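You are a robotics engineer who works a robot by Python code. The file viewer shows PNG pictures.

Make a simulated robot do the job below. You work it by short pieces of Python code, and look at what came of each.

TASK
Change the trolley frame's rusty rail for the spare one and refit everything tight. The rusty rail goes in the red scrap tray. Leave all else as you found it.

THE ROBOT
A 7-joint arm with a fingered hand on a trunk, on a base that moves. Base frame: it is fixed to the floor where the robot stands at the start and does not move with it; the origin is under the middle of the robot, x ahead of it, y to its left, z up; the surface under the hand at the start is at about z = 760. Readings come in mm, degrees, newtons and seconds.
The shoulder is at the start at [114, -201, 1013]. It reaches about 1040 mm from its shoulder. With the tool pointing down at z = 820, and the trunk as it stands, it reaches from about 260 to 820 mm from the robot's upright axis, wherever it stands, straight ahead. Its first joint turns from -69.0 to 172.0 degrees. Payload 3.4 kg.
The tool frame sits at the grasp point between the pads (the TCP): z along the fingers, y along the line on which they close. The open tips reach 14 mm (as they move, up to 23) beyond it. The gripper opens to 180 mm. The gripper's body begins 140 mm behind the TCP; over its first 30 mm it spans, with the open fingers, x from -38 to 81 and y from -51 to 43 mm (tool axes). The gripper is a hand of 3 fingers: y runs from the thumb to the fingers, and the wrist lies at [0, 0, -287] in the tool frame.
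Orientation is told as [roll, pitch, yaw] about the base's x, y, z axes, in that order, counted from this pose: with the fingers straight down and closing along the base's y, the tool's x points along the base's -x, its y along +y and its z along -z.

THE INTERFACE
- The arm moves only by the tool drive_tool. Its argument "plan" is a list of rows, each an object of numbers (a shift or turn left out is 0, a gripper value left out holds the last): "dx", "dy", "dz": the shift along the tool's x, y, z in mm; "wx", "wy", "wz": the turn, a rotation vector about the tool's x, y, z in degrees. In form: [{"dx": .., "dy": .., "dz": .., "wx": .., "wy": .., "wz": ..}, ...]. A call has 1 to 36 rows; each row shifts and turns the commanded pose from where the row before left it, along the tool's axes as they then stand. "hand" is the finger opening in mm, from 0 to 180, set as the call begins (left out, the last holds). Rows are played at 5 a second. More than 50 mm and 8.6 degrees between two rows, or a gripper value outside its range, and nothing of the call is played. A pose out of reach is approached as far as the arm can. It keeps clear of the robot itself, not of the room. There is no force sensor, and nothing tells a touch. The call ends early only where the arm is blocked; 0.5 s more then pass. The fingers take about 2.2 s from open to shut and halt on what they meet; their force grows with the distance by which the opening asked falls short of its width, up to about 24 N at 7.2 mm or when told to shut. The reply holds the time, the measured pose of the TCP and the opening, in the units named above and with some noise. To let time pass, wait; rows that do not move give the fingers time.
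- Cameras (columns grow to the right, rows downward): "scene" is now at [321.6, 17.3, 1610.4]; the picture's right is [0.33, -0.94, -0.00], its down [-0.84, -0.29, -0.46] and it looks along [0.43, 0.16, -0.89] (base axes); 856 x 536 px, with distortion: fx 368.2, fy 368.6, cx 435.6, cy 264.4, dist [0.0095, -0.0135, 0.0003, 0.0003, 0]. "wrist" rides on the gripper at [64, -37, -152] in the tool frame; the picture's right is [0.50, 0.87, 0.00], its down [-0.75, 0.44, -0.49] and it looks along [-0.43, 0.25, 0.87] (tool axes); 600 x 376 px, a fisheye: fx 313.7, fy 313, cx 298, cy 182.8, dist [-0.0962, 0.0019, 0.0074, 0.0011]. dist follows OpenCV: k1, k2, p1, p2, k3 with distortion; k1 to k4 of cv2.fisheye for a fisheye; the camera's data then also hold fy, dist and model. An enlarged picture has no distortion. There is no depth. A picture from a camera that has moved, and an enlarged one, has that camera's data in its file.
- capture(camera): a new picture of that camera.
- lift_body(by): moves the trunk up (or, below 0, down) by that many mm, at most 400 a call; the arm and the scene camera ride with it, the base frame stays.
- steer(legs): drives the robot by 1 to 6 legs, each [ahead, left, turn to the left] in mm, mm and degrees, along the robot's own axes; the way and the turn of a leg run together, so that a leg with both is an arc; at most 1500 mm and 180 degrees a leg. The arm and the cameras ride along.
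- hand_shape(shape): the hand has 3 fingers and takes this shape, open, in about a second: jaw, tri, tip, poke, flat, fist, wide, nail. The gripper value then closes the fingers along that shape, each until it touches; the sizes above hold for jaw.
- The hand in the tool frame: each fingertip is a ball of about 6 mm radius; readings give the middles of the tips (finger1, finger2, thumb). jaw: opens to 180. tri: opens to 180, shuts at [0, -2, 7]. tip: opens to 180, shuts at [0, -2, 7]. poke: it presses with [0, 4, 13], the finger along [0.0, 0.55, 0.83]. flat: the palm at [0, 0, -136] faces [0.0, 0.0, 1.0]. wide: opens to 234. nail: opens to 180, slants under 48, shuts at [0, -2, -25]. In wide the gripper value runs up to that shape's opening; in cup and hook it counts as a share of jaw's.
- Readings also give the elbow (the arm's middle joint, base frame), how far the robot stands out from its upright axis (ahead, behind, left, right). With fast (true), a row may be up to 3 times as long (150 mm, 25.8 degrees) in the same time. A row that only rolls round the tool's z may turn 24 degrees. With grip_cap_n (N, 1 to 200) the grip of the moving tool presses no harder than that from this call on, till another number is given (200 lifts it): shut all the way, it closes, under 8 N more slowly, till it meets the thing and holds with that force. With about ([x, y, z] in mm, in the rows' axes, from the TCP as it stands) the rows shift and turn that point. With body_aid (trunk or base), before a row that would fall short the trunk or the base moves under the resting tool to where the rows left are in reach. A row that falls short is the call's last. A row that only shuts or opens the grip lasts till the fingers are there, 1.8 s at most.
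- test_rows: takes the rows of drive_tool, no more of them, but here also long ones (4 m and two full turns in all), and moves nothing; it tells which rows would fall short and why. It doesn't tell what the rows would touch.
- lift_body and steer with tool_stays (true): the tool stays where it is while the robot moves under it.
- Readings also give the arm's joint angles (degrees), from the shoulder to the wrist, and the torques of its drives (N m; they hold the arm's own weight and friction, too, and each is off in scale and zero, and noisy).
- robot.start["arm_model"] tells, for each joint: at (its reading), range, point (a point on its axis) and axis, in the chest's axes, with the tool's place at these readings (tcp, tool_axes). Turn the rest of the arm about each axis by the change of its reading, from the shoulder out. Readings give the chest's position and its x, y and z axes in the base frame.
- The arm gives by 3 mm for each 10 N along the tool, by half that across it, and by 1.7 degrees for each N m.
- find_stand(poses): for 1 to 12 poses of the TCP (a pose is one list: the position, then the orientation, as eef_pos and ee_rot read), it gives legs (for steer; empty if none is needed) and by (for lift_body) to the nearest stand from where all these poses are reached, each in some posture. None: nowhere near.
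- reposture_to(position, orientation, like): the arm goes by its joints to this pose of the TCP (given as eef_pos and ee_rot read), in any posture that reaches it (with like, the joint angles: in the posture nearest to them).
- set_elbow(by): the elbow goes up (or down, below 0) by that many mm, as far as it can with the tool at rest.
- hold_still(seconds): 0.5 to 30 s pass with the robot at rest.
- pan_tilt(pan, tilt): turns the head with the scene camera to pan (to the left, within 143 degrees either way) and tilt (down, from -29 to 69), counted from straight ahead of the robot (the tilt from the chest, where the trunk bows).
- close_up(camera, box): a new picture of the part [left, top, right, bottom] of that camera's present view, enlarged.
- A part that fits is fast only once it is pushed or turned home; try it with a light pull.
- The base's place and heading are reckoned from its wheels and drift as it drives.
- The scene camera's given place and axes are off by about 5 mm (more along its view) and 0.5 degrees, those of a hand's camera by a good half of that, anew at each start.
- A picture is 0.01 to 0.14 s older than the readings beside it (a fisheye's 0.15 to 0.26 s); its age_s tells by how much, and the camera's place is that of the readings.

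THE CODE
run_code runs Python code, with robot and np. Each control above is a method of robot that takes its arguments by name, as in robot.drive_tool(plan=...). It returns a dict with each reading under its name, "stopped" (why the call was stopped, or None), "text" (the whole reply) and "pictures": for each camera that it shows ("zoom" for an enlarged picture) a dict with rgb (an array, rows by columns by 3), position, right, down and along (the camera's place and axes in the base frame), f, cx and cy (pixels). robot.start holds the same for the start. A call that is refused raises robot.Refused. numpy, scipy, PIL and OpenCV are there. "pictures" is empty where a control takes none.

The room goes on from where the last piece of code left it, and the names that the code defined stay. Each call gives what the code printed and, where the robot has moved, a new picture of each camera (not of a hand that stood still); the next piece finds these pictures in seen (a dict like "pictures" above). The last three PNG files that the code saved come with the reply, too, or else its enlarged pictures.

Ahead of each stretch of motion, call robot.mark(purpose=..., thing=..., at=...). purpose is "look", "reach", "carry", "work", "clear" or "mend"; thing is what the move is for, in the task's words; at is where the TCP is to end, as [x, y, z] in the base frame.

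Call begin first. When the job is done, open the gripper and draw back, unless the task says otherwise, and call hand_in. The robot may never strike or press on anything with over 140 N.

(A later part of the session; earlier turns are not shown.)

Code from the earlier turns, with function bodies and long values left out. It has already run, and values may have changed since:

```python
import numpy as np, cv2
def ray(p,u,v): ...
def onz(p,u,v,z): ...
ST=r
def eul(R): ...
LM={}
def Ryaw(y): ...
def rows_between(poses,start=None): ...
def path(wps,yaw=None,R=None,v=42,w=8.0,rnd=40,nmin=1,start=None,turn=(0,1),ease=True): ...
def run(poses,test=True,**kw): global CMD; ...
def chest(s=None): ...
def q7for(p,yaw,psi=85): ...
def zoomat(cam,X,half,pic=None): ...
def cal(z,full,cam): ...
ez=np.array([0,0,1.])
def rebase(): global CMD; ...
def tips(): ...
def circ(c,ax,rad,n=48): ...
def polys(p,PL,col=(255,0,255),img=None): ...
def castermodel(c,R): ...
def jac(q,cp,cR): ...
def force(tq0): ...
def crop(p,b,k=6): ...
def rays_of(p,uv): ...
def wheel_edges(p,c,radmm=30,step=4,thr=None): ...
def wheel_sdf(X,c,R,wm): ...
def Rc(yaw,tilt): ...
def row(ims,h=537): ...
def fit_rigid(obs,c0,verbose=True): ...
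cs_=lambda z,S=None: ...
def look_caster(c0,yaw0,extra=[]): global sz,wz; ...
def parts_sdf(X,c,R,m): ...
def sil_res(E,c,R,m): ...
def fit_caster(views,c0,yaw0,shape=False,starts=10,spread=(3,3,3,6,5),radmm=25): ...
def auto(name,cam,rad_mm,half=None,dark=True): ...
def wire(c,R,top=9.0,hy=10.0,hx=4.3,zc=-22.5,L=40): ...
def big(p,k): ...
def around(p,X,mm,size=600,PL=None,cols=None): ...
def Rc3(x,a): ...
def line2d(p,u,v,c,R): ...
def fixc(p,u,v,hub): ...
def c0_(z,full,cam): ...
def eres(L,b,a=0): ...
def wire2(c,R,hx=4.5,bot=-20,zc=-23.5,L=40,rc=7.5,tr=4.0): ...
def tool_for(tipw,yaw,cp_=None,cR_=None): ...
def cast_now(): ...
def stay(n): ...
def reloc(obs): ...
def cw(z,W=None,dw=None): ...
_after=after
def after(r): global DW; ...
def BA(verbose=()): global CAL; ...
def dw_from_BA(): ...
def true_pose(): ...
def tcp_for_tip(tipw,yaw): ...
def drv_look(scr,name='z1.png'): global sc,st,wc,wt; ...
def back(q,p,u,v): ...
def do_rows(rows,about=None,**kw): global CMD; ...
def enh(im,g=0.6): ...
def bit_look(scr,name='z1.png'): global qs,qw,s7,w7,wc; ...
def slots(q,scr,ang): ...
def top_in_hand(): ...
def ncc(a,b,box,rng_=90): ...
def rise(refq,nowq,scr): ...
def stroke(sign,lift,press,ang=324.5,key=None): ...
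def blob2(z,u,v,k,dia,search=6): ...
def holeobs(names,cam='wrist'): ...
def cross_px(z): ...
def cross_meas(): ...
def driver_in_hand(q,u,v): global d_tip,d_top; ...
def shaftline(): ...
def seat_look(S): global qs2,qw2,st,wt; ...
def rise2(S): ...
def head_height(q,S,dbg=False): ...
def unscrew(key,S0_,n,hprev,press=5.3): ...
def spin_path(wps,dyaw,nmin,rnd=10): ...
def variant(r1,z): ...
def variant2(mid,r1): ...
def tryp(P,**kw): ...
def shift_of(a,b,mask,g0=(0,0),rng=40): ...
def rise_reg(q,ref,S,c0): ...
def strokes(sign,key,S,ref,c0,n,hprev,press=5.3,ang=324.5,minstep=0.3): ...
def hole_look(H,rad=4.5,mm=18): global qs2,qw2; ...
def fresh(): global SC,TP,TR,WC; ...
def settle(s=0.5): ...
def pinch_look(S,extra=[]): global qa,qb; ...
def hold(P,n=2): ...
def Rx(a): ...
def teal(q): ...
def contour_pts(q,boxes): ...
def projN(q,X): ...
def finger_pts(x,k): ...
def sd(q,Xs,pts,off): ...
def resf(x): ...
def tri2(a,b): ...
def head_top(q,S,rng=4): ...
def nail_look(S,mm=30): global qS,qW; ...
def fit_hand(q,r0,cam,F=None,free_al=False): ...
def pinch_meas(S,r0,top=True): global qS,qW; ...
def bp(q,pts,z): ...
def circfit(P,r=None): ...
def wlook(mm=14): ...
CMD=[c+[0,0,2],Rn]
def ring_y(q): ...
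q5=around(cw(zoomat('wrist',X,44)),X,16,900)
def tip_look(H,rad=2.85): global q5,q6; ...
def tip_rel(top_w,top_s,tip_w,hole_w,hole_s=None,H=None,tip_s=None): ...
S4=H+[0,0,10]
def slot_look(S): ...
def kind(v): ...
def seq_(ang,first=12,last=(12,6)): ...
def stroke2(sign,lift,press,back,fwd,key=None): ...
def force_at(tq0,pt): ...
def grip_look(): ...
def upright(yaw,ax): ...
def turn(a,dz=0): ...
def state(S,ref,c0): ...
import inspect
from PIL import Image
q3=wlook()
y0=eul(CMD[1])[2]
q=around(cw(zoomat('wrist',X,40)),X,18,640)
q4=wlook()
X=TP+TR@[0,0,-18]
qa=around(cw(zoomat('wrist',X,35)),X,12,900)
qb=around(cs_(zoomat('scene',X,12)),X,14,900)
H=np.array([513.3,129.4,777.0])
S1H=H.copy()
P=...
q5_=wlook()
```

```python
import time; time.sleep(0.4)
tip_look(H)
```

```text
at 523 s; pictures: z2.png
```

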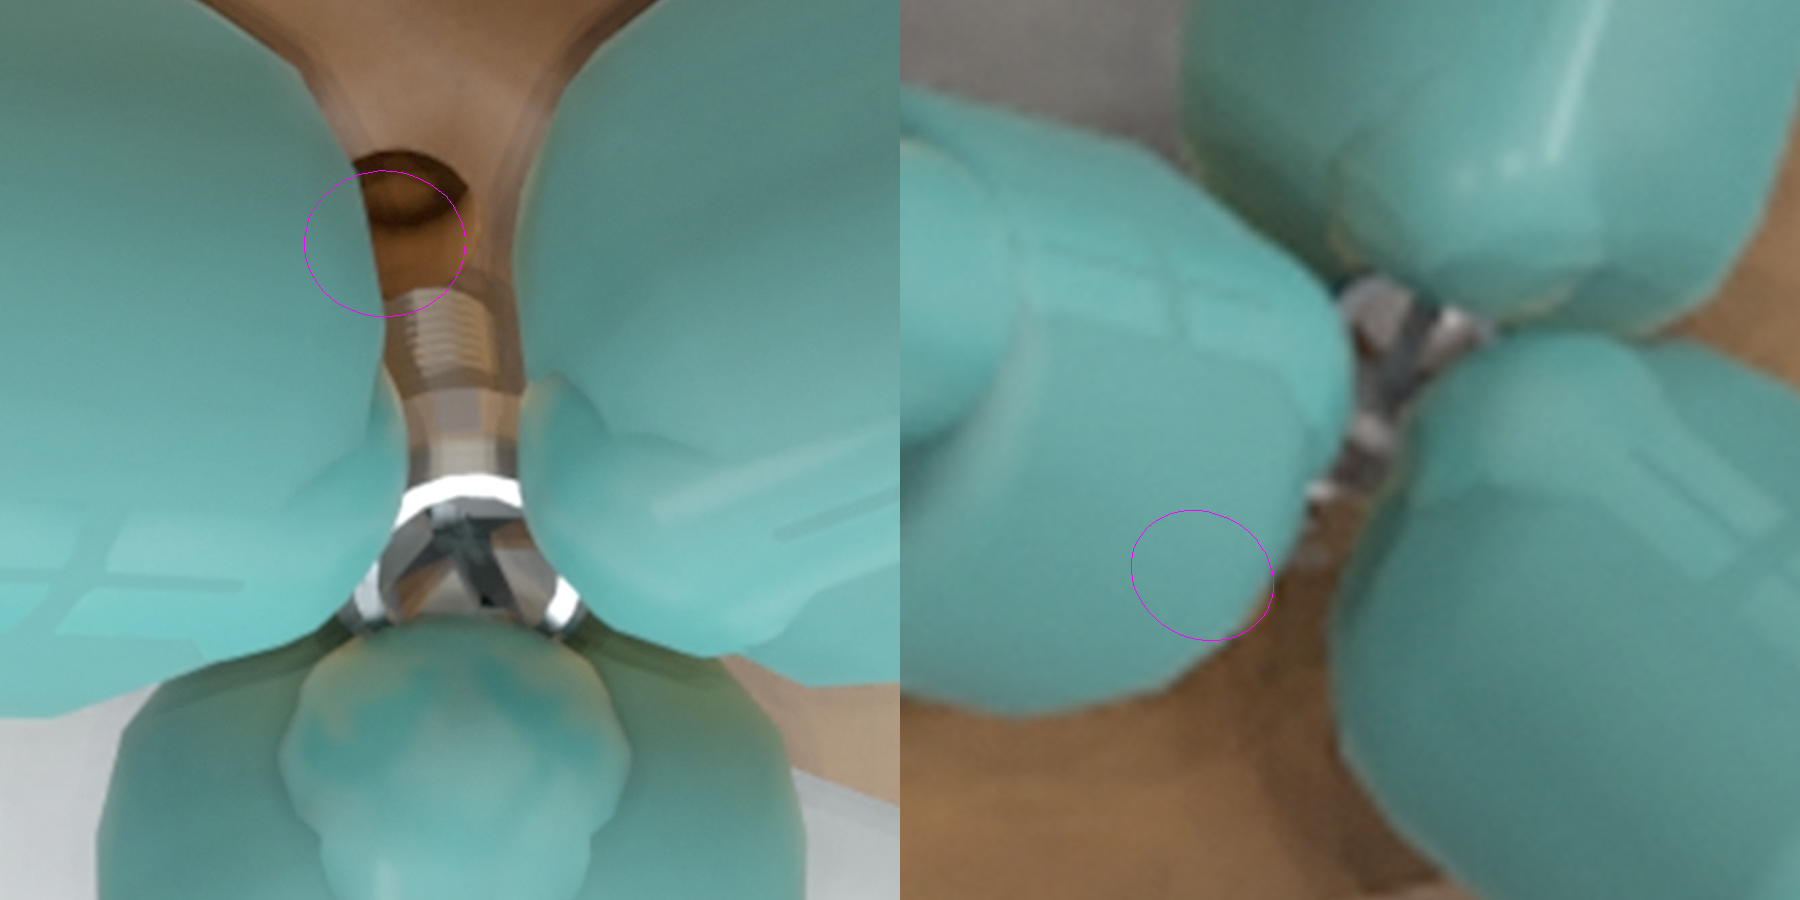

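```python
d=tip_rel((468,563),(515,345),(432,345),(397,223),H=H)
o,dd=ray(q5,397,223); print(onz(q5,397,223,777.0))
```

```text
top [513.57 126.38 798.39] 0.14 hole [513.8  129.13 775.95] 0.05 tip-top [ -0.57   1.02 -15.8 ] tip-hole [-0.8  -1.74  6.64]
[514.25 129.4  777.  ]
at 523 s; pictures: none, as the robot has not moved
```

```python
P=path([CMD[0]+[0.85,1.8,-1.5],CMD[0]+[0.85,1.8,-4.6]],nmin=3,rnd=1)
r=run(hold(P,2)); tip_look(H)
```

```text
t 524.5 stop None | tcp [511.6  126.59 772.24] [  0.14  -0.22 176.92] | read [512.0, 128.1, 772.4] | err [-4.85 -3.71  1.34] [ 0.14 -0.22 -0.08] | w 6.4
   q [79.9, 100.9, -116.1, 93.9, -90.9, 53.0, -73.1] tq [5.03, 4.35, 6.78, 0.74, 0.67, -0.23, -0.11] tips [[8.6, 5.1, -25.0], [-6.8, 3.3, -25.6], [0.4, -8.4, -25.1]] chest [62.6, 582.6, 1284.0]
at 525 s; pictures: scene, wrist, z2.png
```

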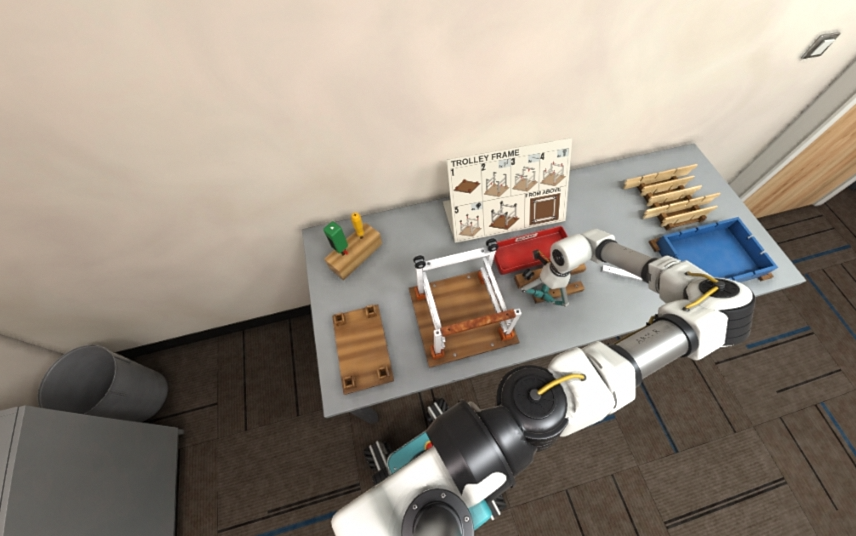

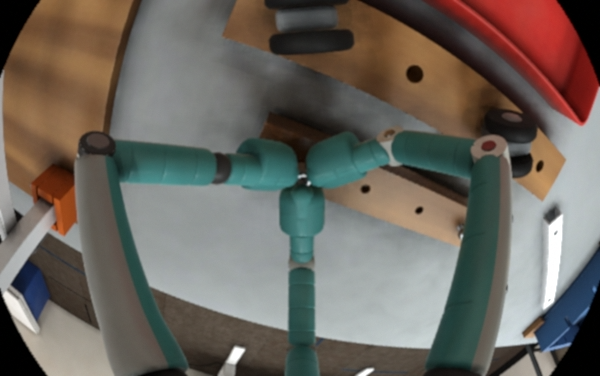

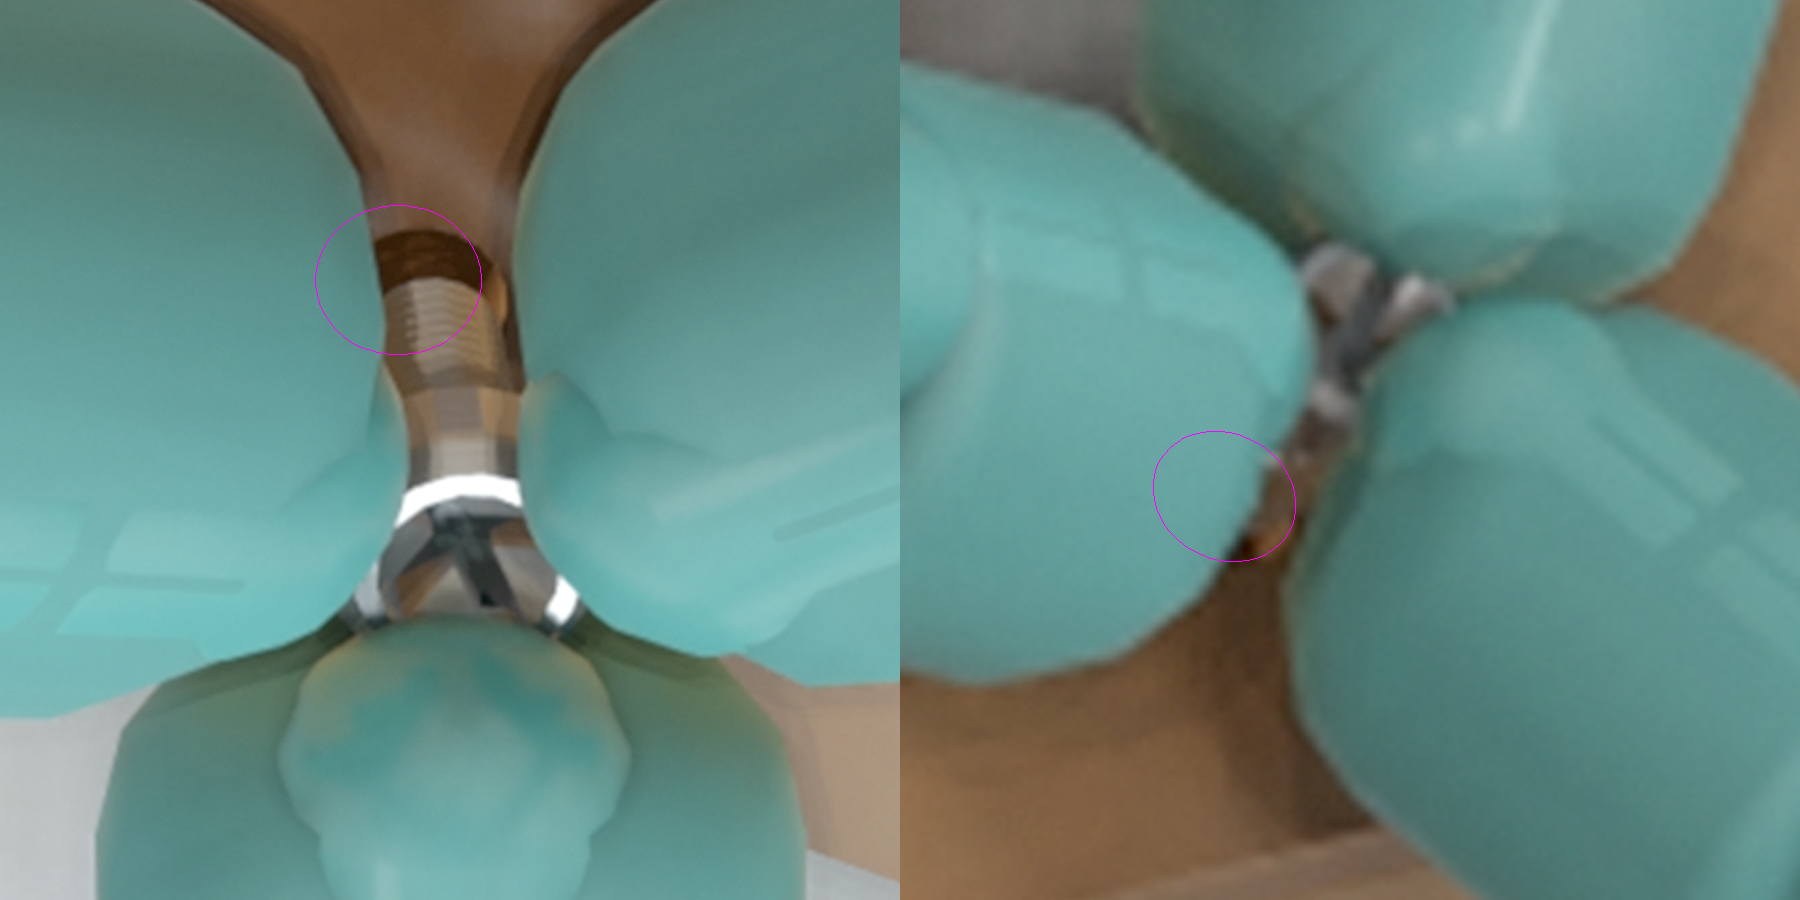

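```python
c=CMD[0].copy()
P=path([c+[-0.2,0.4,-1.2],c+[-0.35,0.7,-7.2]],nmin=5,rnd=1)
r=run(hold(P,2)); tip_look(H); print(CMD[0])
```

```text
t 526.0 stop None | tcp [511.66 126.62 764.65] [  0.09   0.01 177.  ] | read [511.3, 128.0, 765.3] | err [-4.44 -4.38  0.95] [0.09 0.01 0.  ] | w 6.2
   q [79.4, 100.1, -116.9, 93.3, -90.6, 51.6, -73.1] tq [4.93, 4.26, 6.18, 0.11, 0.67, -0.21, -0.14] tips [[8.6, 5.1, -25.0], [-6.8, 3.3, -25.6], [0.4, -8.4, -25.1]] chest [62.5, 582.6, 1284.0]
[516.1 131.  763.7]
at 526 s; pictures: scene, wrist, z2.png
```

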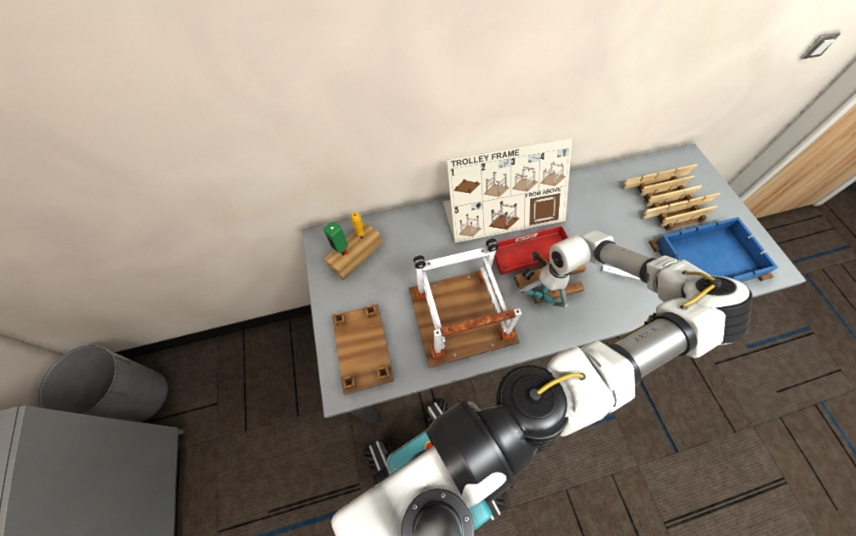

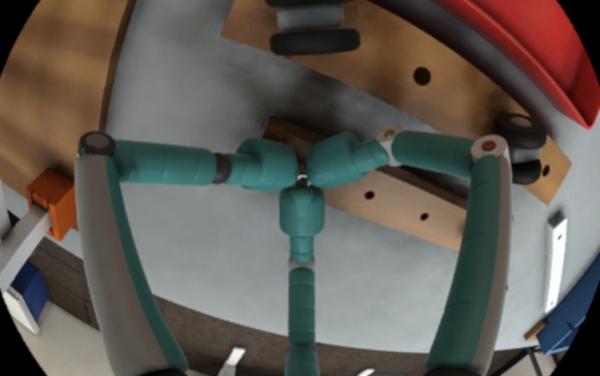

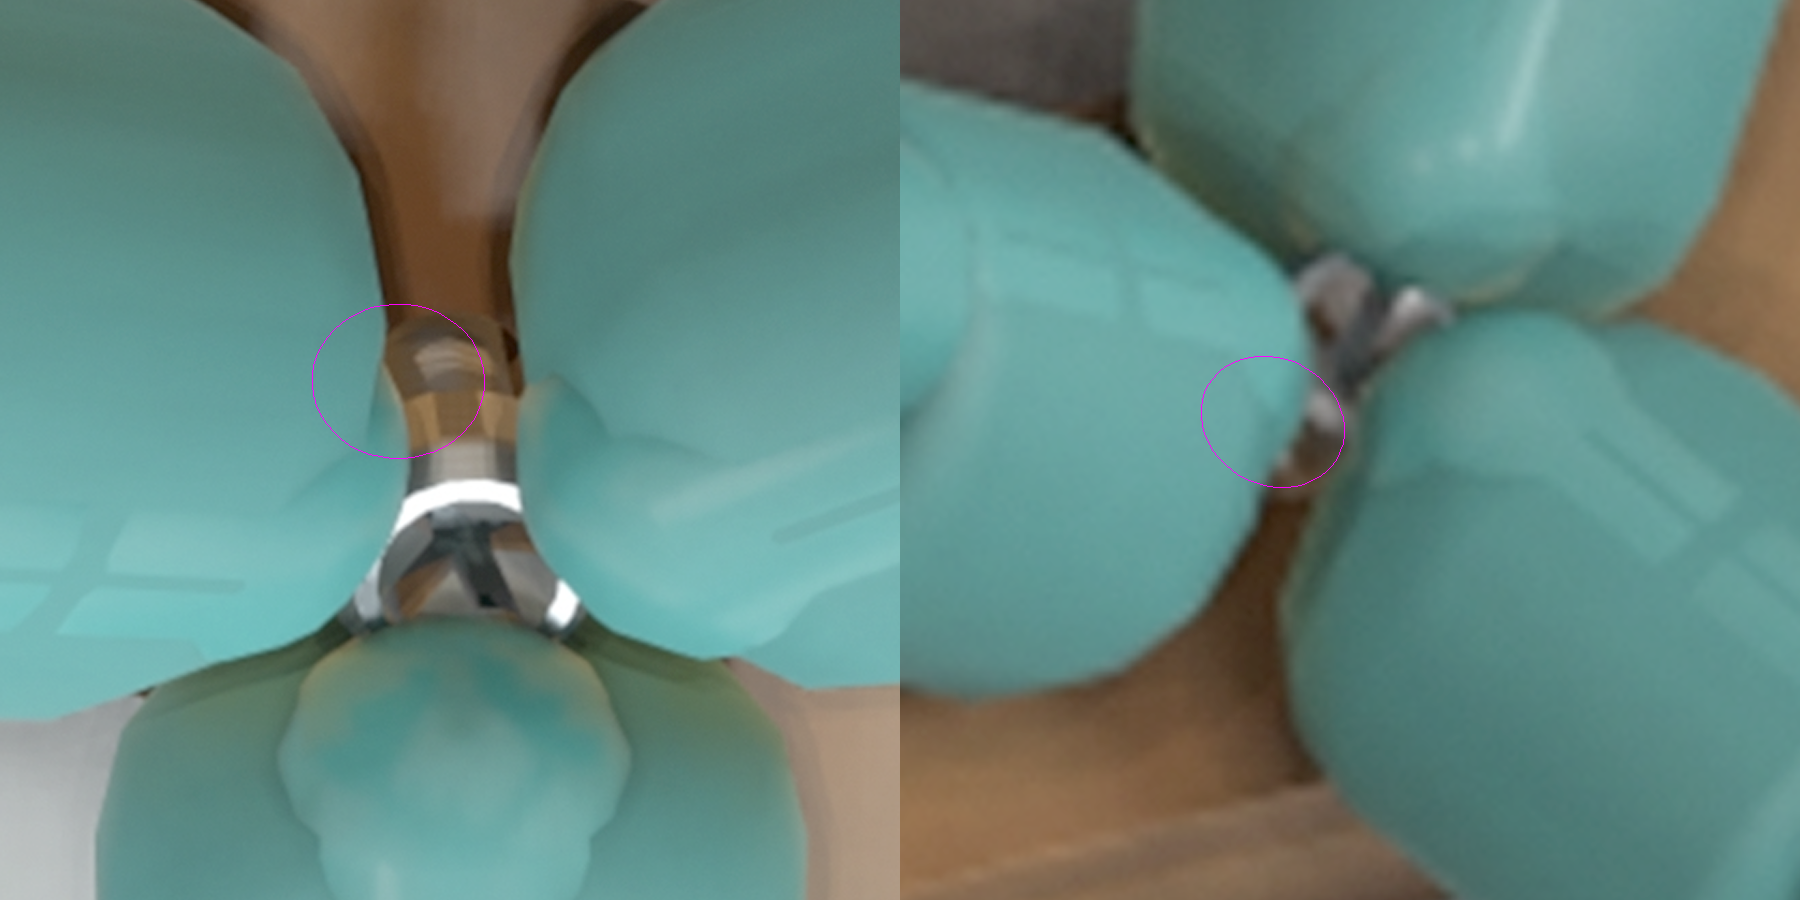

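```python
REL1=CMD[0].copy()
RM=(LM['scrL']+LM['scrR'])/2; RM[2]=968.2
z=cs_(zoomat('scene',RM,60)); q=around(z,RM,130,1600)
def railbox(c,ang,top,L=202,Wd=21,Hh=12.5):
    a=np.array([np.cos(np.radians(ang)),np.sin(np.radians(ang)),0]); b=np.cross(ez,a); c=np.r_[c[:2],top]
    return [np.array([c+a*i*L/2+b*j*Wd/2 for i,j in((-1,-1),(1,-1),(1,1),(-1,1),(-1,-1))])]+[circ(c+a*i*80,ez,3) for i in(-1,1)]
im=polys(q,railbox(RM,94.27,968.2),img=q['rgb'].copy())
Image.fromarray(im[450:1150]).save('z1.png'); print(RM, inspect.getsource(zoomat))
```

```text
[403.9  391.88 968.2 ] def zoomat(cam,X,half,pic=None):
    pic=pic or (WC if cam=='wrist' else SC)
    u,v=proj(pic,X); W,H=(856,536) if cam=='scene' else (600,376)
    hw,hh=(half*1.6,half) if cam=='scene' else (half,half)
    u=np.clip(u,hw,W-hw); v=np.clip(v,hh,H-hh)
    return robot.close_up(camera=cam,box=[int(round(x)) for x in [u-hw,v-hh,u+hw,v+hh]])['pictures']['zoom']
at 526 s; pictures: z1.png
```

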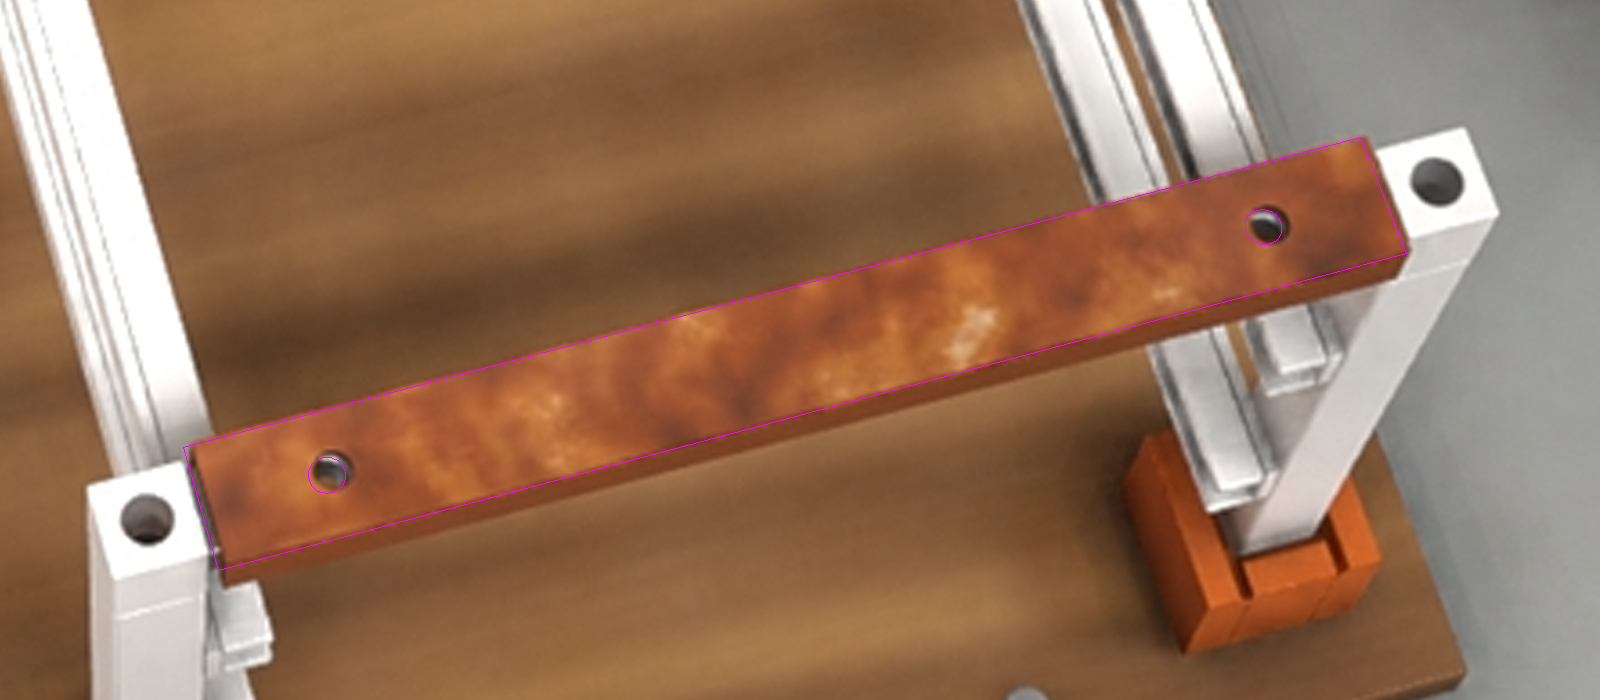

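```python
RAILREF=q
robot.mark(purpose='clear',thing='left rail screw',at=[516,131,800])
r=run(hold([(CMD[0].copy(),CMD[1].copy())],2),hand=22,grip_cap_n=200)
robot.mark(purpose='reach',thing='rusty rail',at=[399,392,970])
c=CMD[0].copy()
P=path([c+[0,0,110],[490,170,1020],[399,392,1035]],yaw=94.27,rnd=[70,70],turn=(0.22,1),v=44)
print(len(P)); r=run(P)
r=robot.hand_shape(shape='jaw'); after(r)
qa=around(cs_(zoomat('scene',S1H,14)),S1H+[0,0,5],20,700); qb=around(cs_(zoomat('scene',S4,14)),S4+[0,0,5],20,700)
Image.fromarray(np.hstack([qa['rgb'],qb['rgb']])).save('z1.png')
```

```text
t 527.6 stop None | tcp [511.65 126.39 764.36] [  0.1   0.  177. ] | read [511.3, 127.8, 764.9] | err [-4.45 -4.61  0.66] [0.1 0.  0. ] | w 21.4
   q [79.3, 100.1, -116.9, 93.2, -90.6, 51.5, -73.1] tq [5.56, 4.84, 6.41, 0.43, 0.69, -0.13, -0.09] tips [[14.9, 8.5, -23.8], [-14.8, 7.9, -25.5], [0.5, -17.1, -25.4]] chest [62.6, 582.6, 1284.0]
16
t 531.3 stop None | tcp [ 397.31  390.05 1036.48] [ 0.04  0.22 94.2 ] | read [395.9, 387.1, 1036.2] | err [-1.69 -1.95  1.48] [ 0.04  0.22 -0.07] | w 21.4
   q [83.3, 92.7, -73.4, 140.6, -83.2, 95.7, 64.9] tq [7.17, 2.9, 5.63, -0.25, 0.86, -0.21, -0.08] tips [[14.9, 8.5, -23.8], [-15.4, 9.4, -25.0], [0.5, -17.1, -25.4]] chest [63.0, 583.6, 1281.8]
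t 532.2 stop None | tcp [ 397.08  389.8  1036.21] [ 0.09  0.13 94.27] | read [395.6, 387.0, 1035.9] | err [-1.92 -2.2   1.21] [0.09 0.13 0.  ] | w 176.3
   q [83.2, 92.9, -73.4, 140.6, -83.2, 95.6, 64.7] tq [7.79, 2.8, 5.85, -0.36, 0.86, -0.12, -0.09] tips [[78.7, 46.0, 7.2], [-78.4, 46.3, 9.0], [0.1, -93.8, 8.1]] chest [63.1, 583.6, 1281.8]
at 532 s; pictures: scene, wrist, z1.png
```

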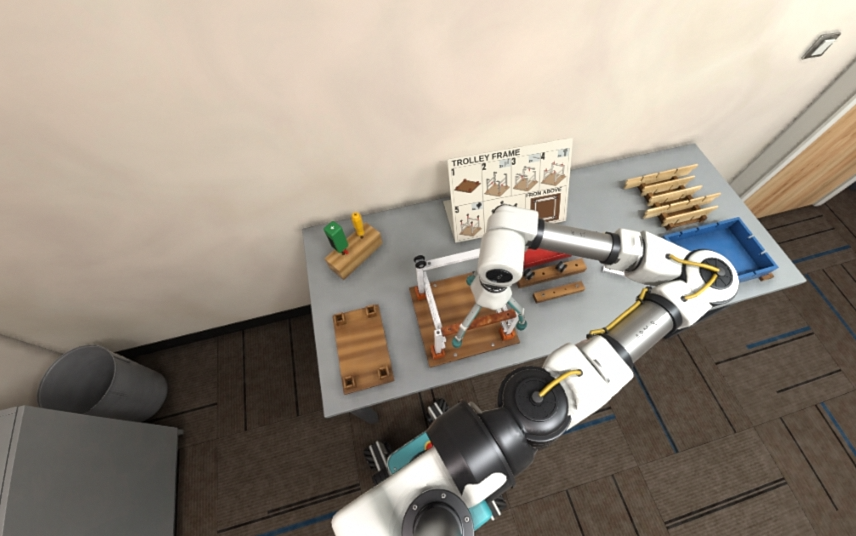

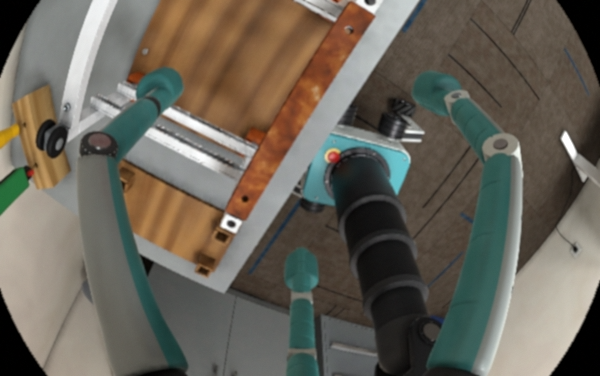

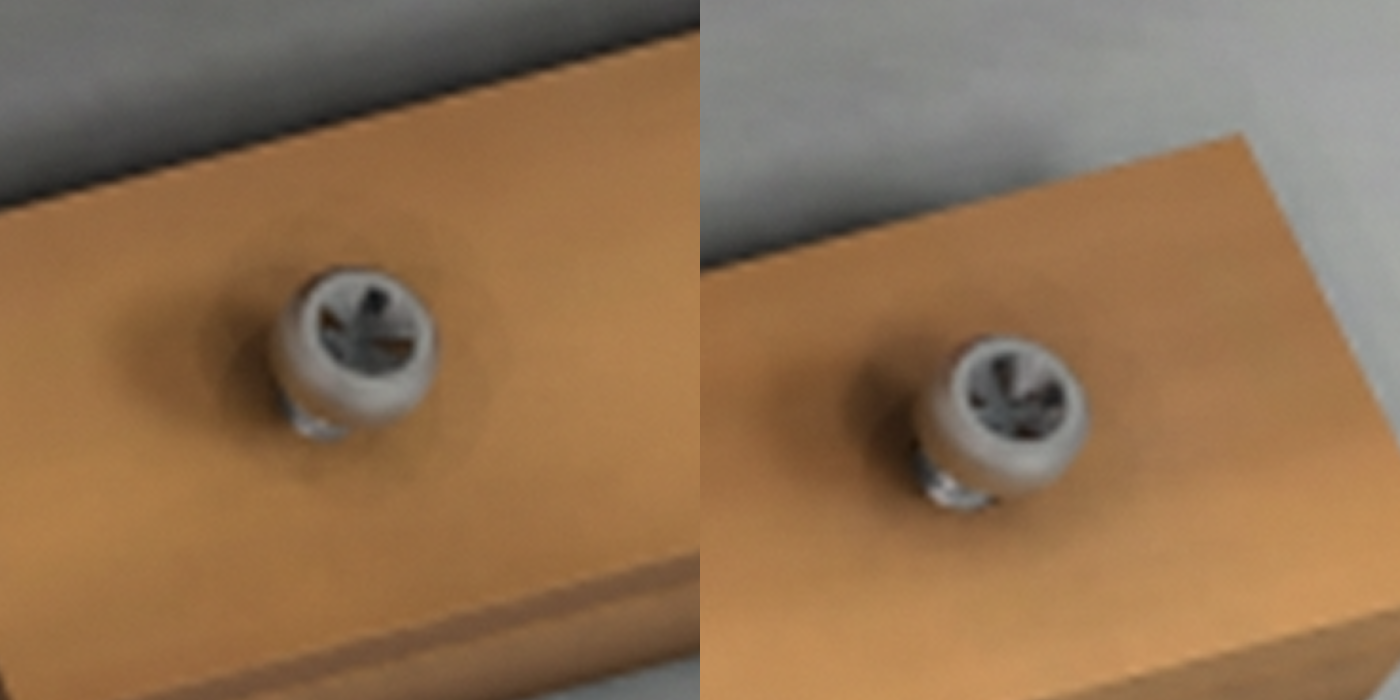

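```python
z=cw(robot.close_up(camera='wrist',box=[170,0,430,260])['pictures']['zoom'])
im=polys(z,railbox(RM,94.27,968.2),img=z['rgb'].copy()); print(im.shape)
Image.fromarray(cv2.resize(im,None,fx=2,fy=2,interpolation=cv2.INTER_CUBIC)).save('z1.png')
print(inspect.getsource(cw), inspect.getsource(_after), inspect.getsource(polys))
```

```text
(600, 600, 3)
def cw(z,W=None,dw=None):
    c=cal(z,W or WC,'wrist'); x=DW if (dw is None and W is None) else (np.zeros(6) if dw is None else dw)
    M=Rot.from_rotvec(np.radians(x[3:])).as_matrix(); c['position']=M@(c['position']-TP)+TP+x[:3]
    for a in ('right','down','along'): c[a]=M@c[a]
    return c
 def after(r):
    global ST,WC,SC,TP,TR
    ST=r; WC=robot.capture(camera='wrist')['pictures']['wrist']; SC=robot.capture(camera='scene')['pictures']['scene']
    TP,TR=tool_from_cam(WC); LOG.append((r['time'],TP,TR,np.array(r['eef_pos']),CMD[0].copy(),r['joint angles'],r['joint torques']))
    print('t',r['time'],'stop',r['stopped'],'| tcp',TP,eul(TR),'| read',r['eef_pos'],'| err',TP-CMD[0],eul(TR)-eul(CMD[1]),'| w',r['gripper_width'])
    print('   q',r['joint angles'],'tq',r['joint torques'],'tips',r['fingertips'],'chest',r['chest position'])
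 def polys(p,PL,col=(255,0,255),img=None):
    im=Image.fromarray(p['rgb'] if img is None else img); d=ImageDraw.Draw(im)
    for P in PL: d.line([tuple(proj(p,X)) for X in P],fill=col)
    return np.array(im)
at 532 s; pictures: z1.png
```

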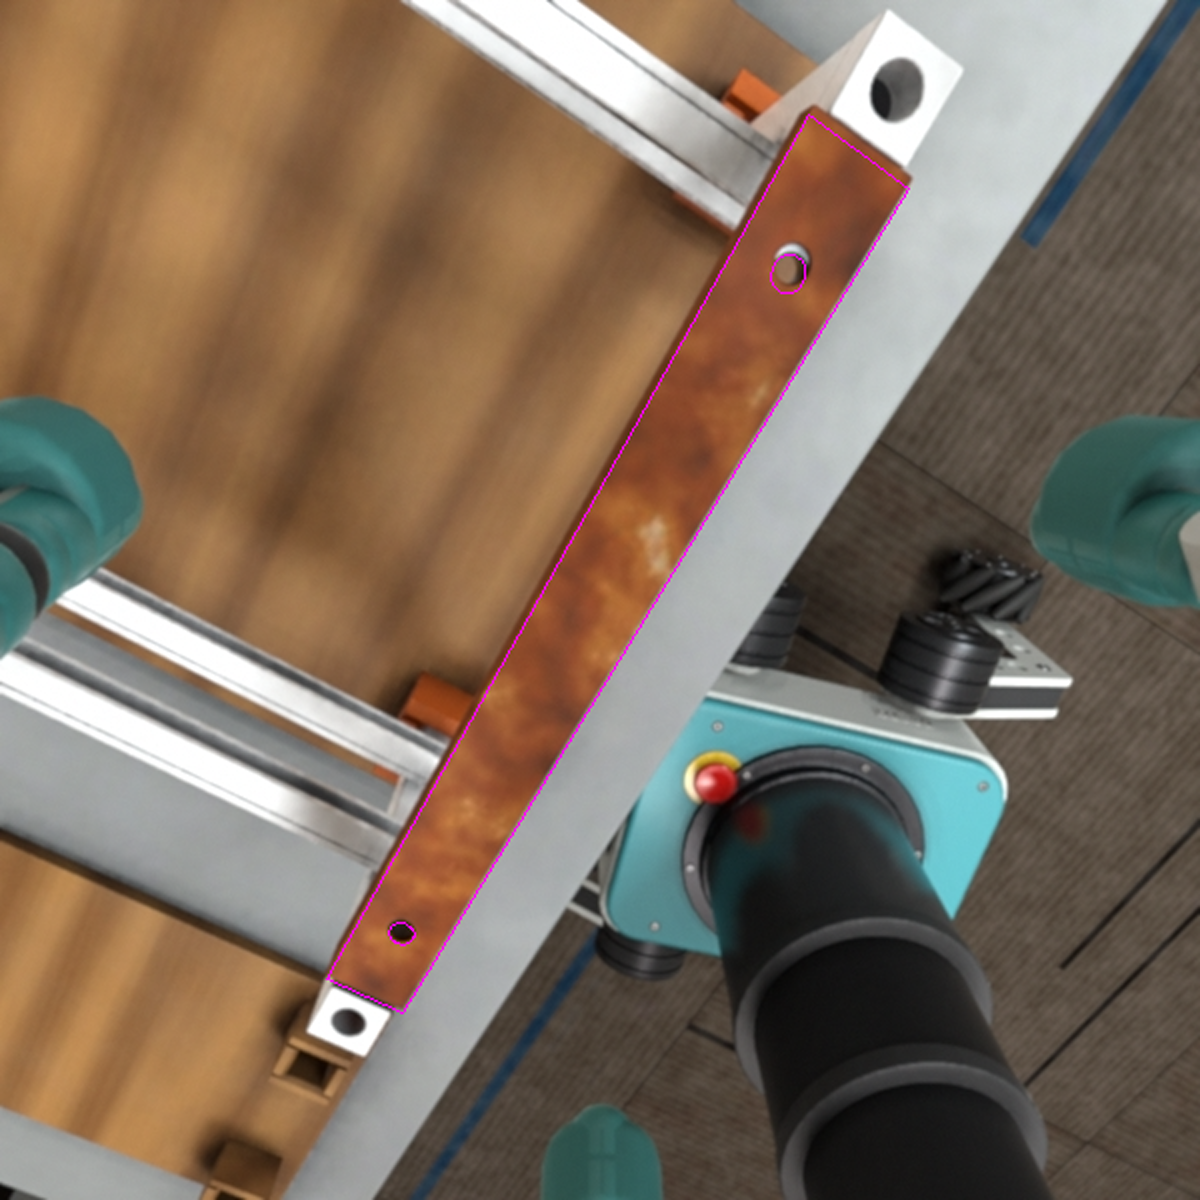

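```python
robot.mark(purpose='reach',thing='rusty rail',at=[399,393.4,971.5])
P=path([[399,393.4,971.5]],nmin=9)
r=run(hold(P,2),hand=44)
X=TP+TR@[0,-4,8]; qa=around(cw(zoomat('wrist',X,90)),X,45,900); qb=around(cs_(zoomat('scene',X,28)),X,45,900)
Image.fromarray(np.hstack([polys(q,railbox(RM,94.27,968.2),img=enh(q['rgb'],.8)) for q in (qa,qb)])).save('z1.png')
```

```text
t 534.8 stop None | tcp [395.63 391.39 972.56] [ 0.05  0.15 94.23] | read [395.6, 390.7, 973.9] | err [-3.37 -2.01  1.06] [ 0.05  0.15 -0.04] | w 42.8
   q [76.0, 92.8, -79.2, 141.1, -93.1, 87.1, 65.1] tq [7.49, 4.77, 5.74, 1.08, 0.87, -0.15, -0.08] tips [[24.1, 14.1, 6.2], [-24.6, 13.4, 8.2], [-0.1, -28.3, 6.9]] chest [63.0, 583.6, 1281.8]
at 535 s; pictures: scene, wrist, z1.png
```

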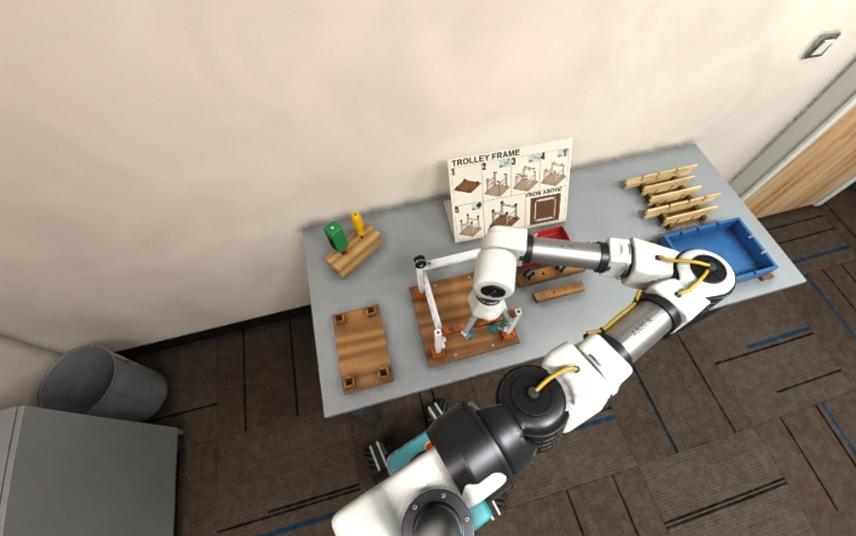

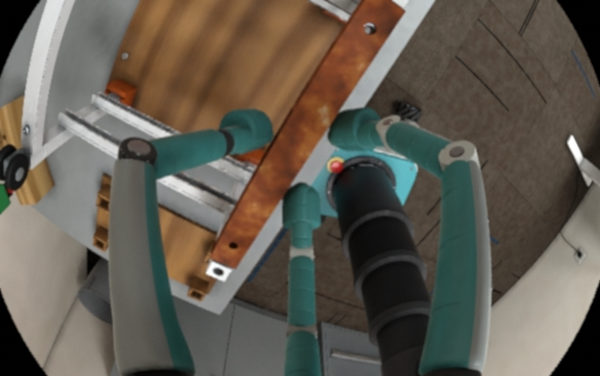

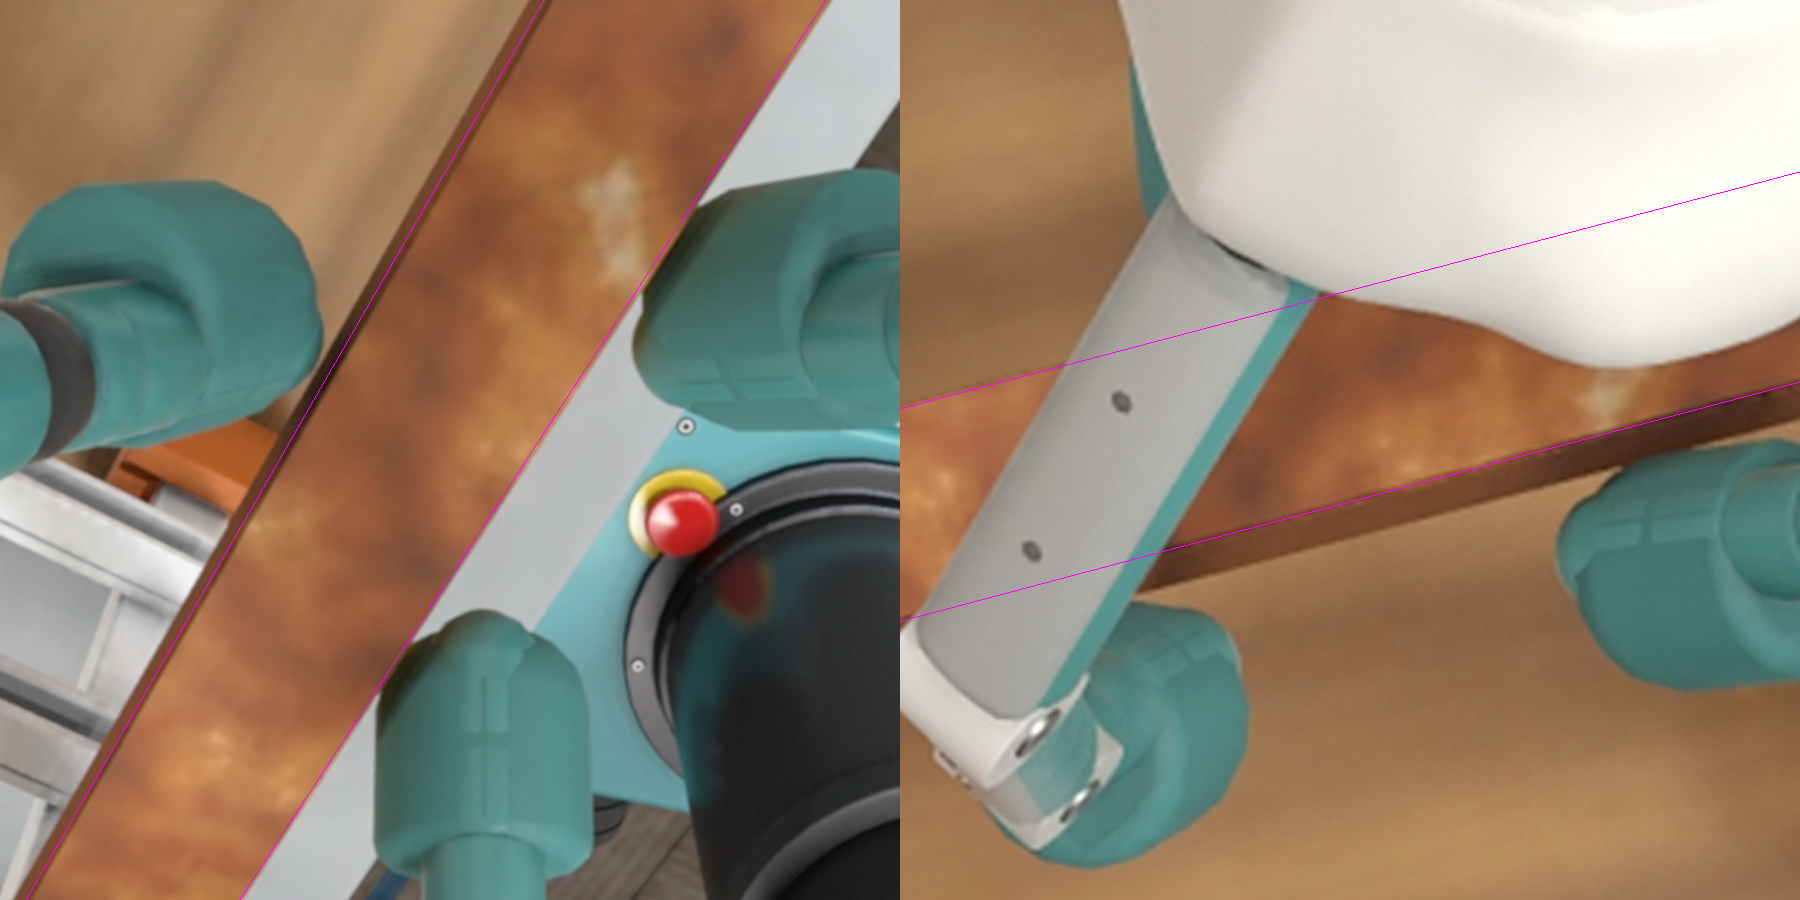

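```python
TQ0=np.array(ST['joint torques'])
robot.mark(purpose='reach',thing='rusty rail',at=[400.3,393.4,971.5])
P=path([CMD[0]+[1.3,0,0]],nmin=2,ease=False)
r=run(hold(P,4),hand=18,grip_cap_n=14)
X=TP+TR@[0,-4,8]; qa=around(cw(zoomat('wrist',X,90)),X,45,900); qb=around(cs_(zoomat('scene',X,28)),X,45,900)
Image.fromarray(np.hstack([polys(q,railbox(RM,94.27,968.2),img=enh(q['rgb'],.8)) for q in (qa,qb)])).save('z1.png'); print(force(TQ0))
```

```text
t 537.0 stop None | tcp [397.87 392.56 971.05] [ 0.09  0.18 94.28] | read [395.1, 390.5, 972.5] | err [-2.43 -0.84 -0.45] [0.09 0.18 0.01] | w 26.7
   q [75.9, 92.6, -79.2, 140.9, -93.2, 87.0, 65.0] tq [8.33, 4.5, 6.66, 0.02, 0.17, -0.47, -0.14] tips [[7.5, 7.1, 3.6], [-6.7, 7.2, 4.2], [-0.1, -21.2, 5.5]] chest [62.6, 583.6, 1281.8]
[2.8  0.15 0.36]
at 537 s; pictures: scene, wrist, z1.png
```

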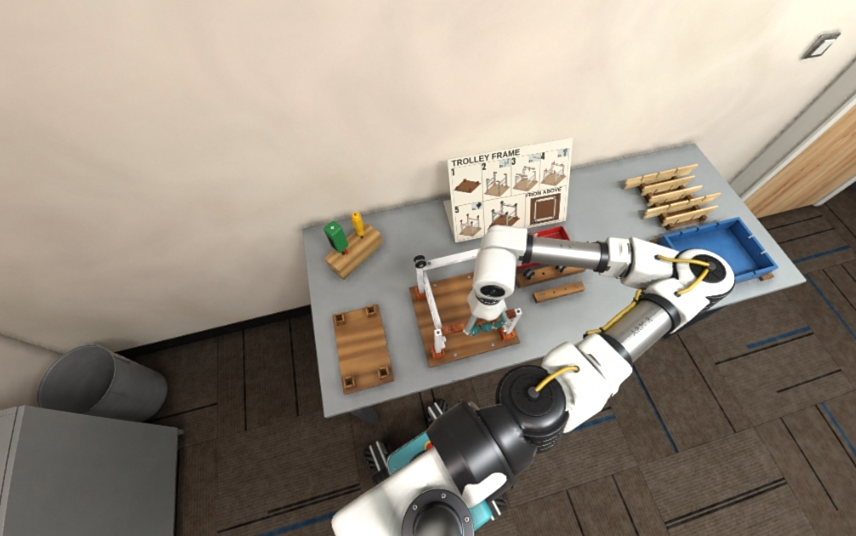

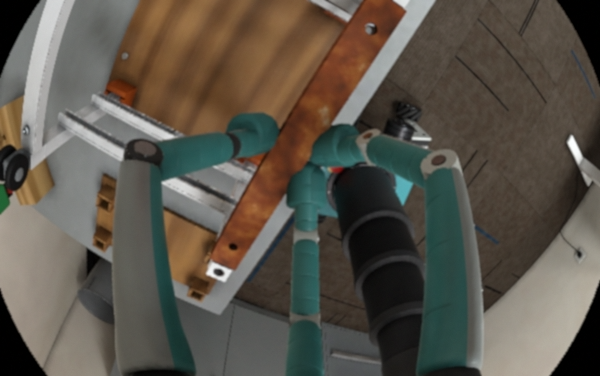

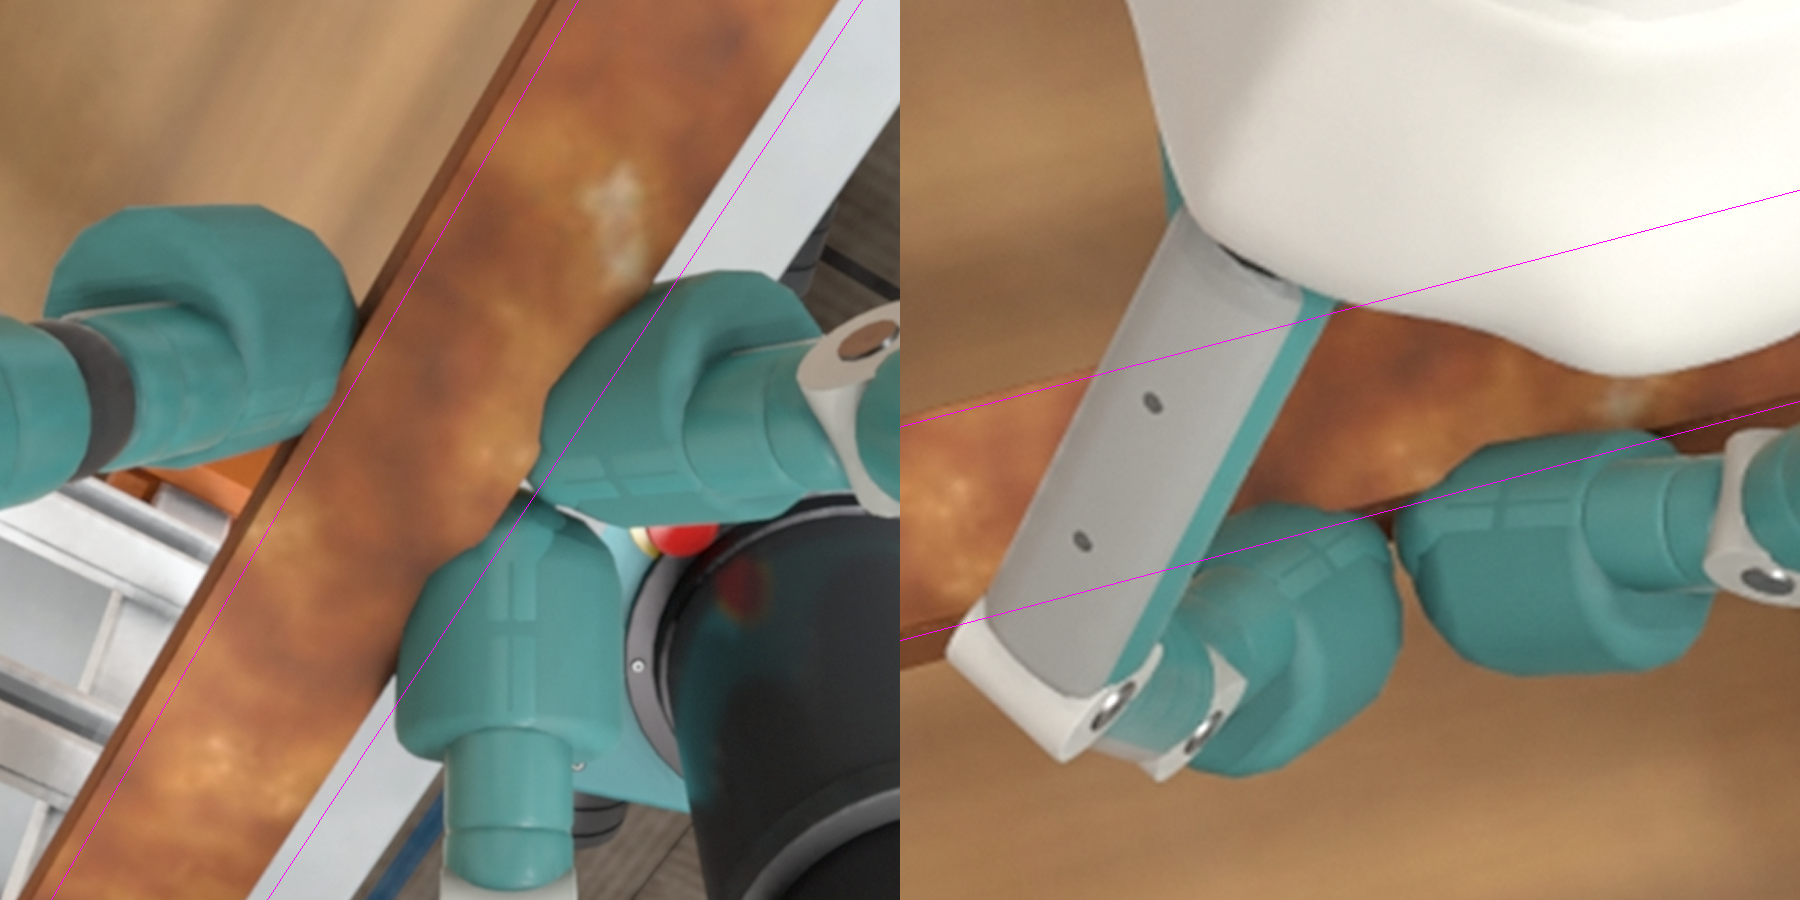

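```python
robot.mark(purpose='carry',thing='rusty rail',at=[683,103,785])
P=path([CMD[0]+[0,0,22]],nmin=6)
r=run(hold(P,1))
z=cs_(zoomat('scene',RM,60)); q=around(z,RM,130,1600)
im=polys(q,railbox(RM,94.27,968.2)[:1],img=q['rgb'].copy())
Image.fromarray(im[400:1150]).save('z1.png'); print(force(TQ0))
```

```text
t 538.6 stop None | tcp [397.23 390.95 994.04] [ 0.03  0.07 94.17] | read [396.6, 391.7, 994.3] | err [-3.07 -2.45  0.54] [ 0.03  0.07 -0.1 ] | w 27.9
   q [77.6, 92.8, -76.5, 141.1, -89.8, 89.8, 64.9] tq [8.44, 3.59, 6.28, 0.68, 1.0, -0.04, -0.05] tips [[7.2, 5.5, 4.0], [-7.0, 5.9, 4.2], [-0.2, -21.9, 5.1]] chest [63.1, 583.5, 1281.8]
[ 0.14 -0.35  2.81]
at 539 s; pictures: scene, wrist, z1.png
```

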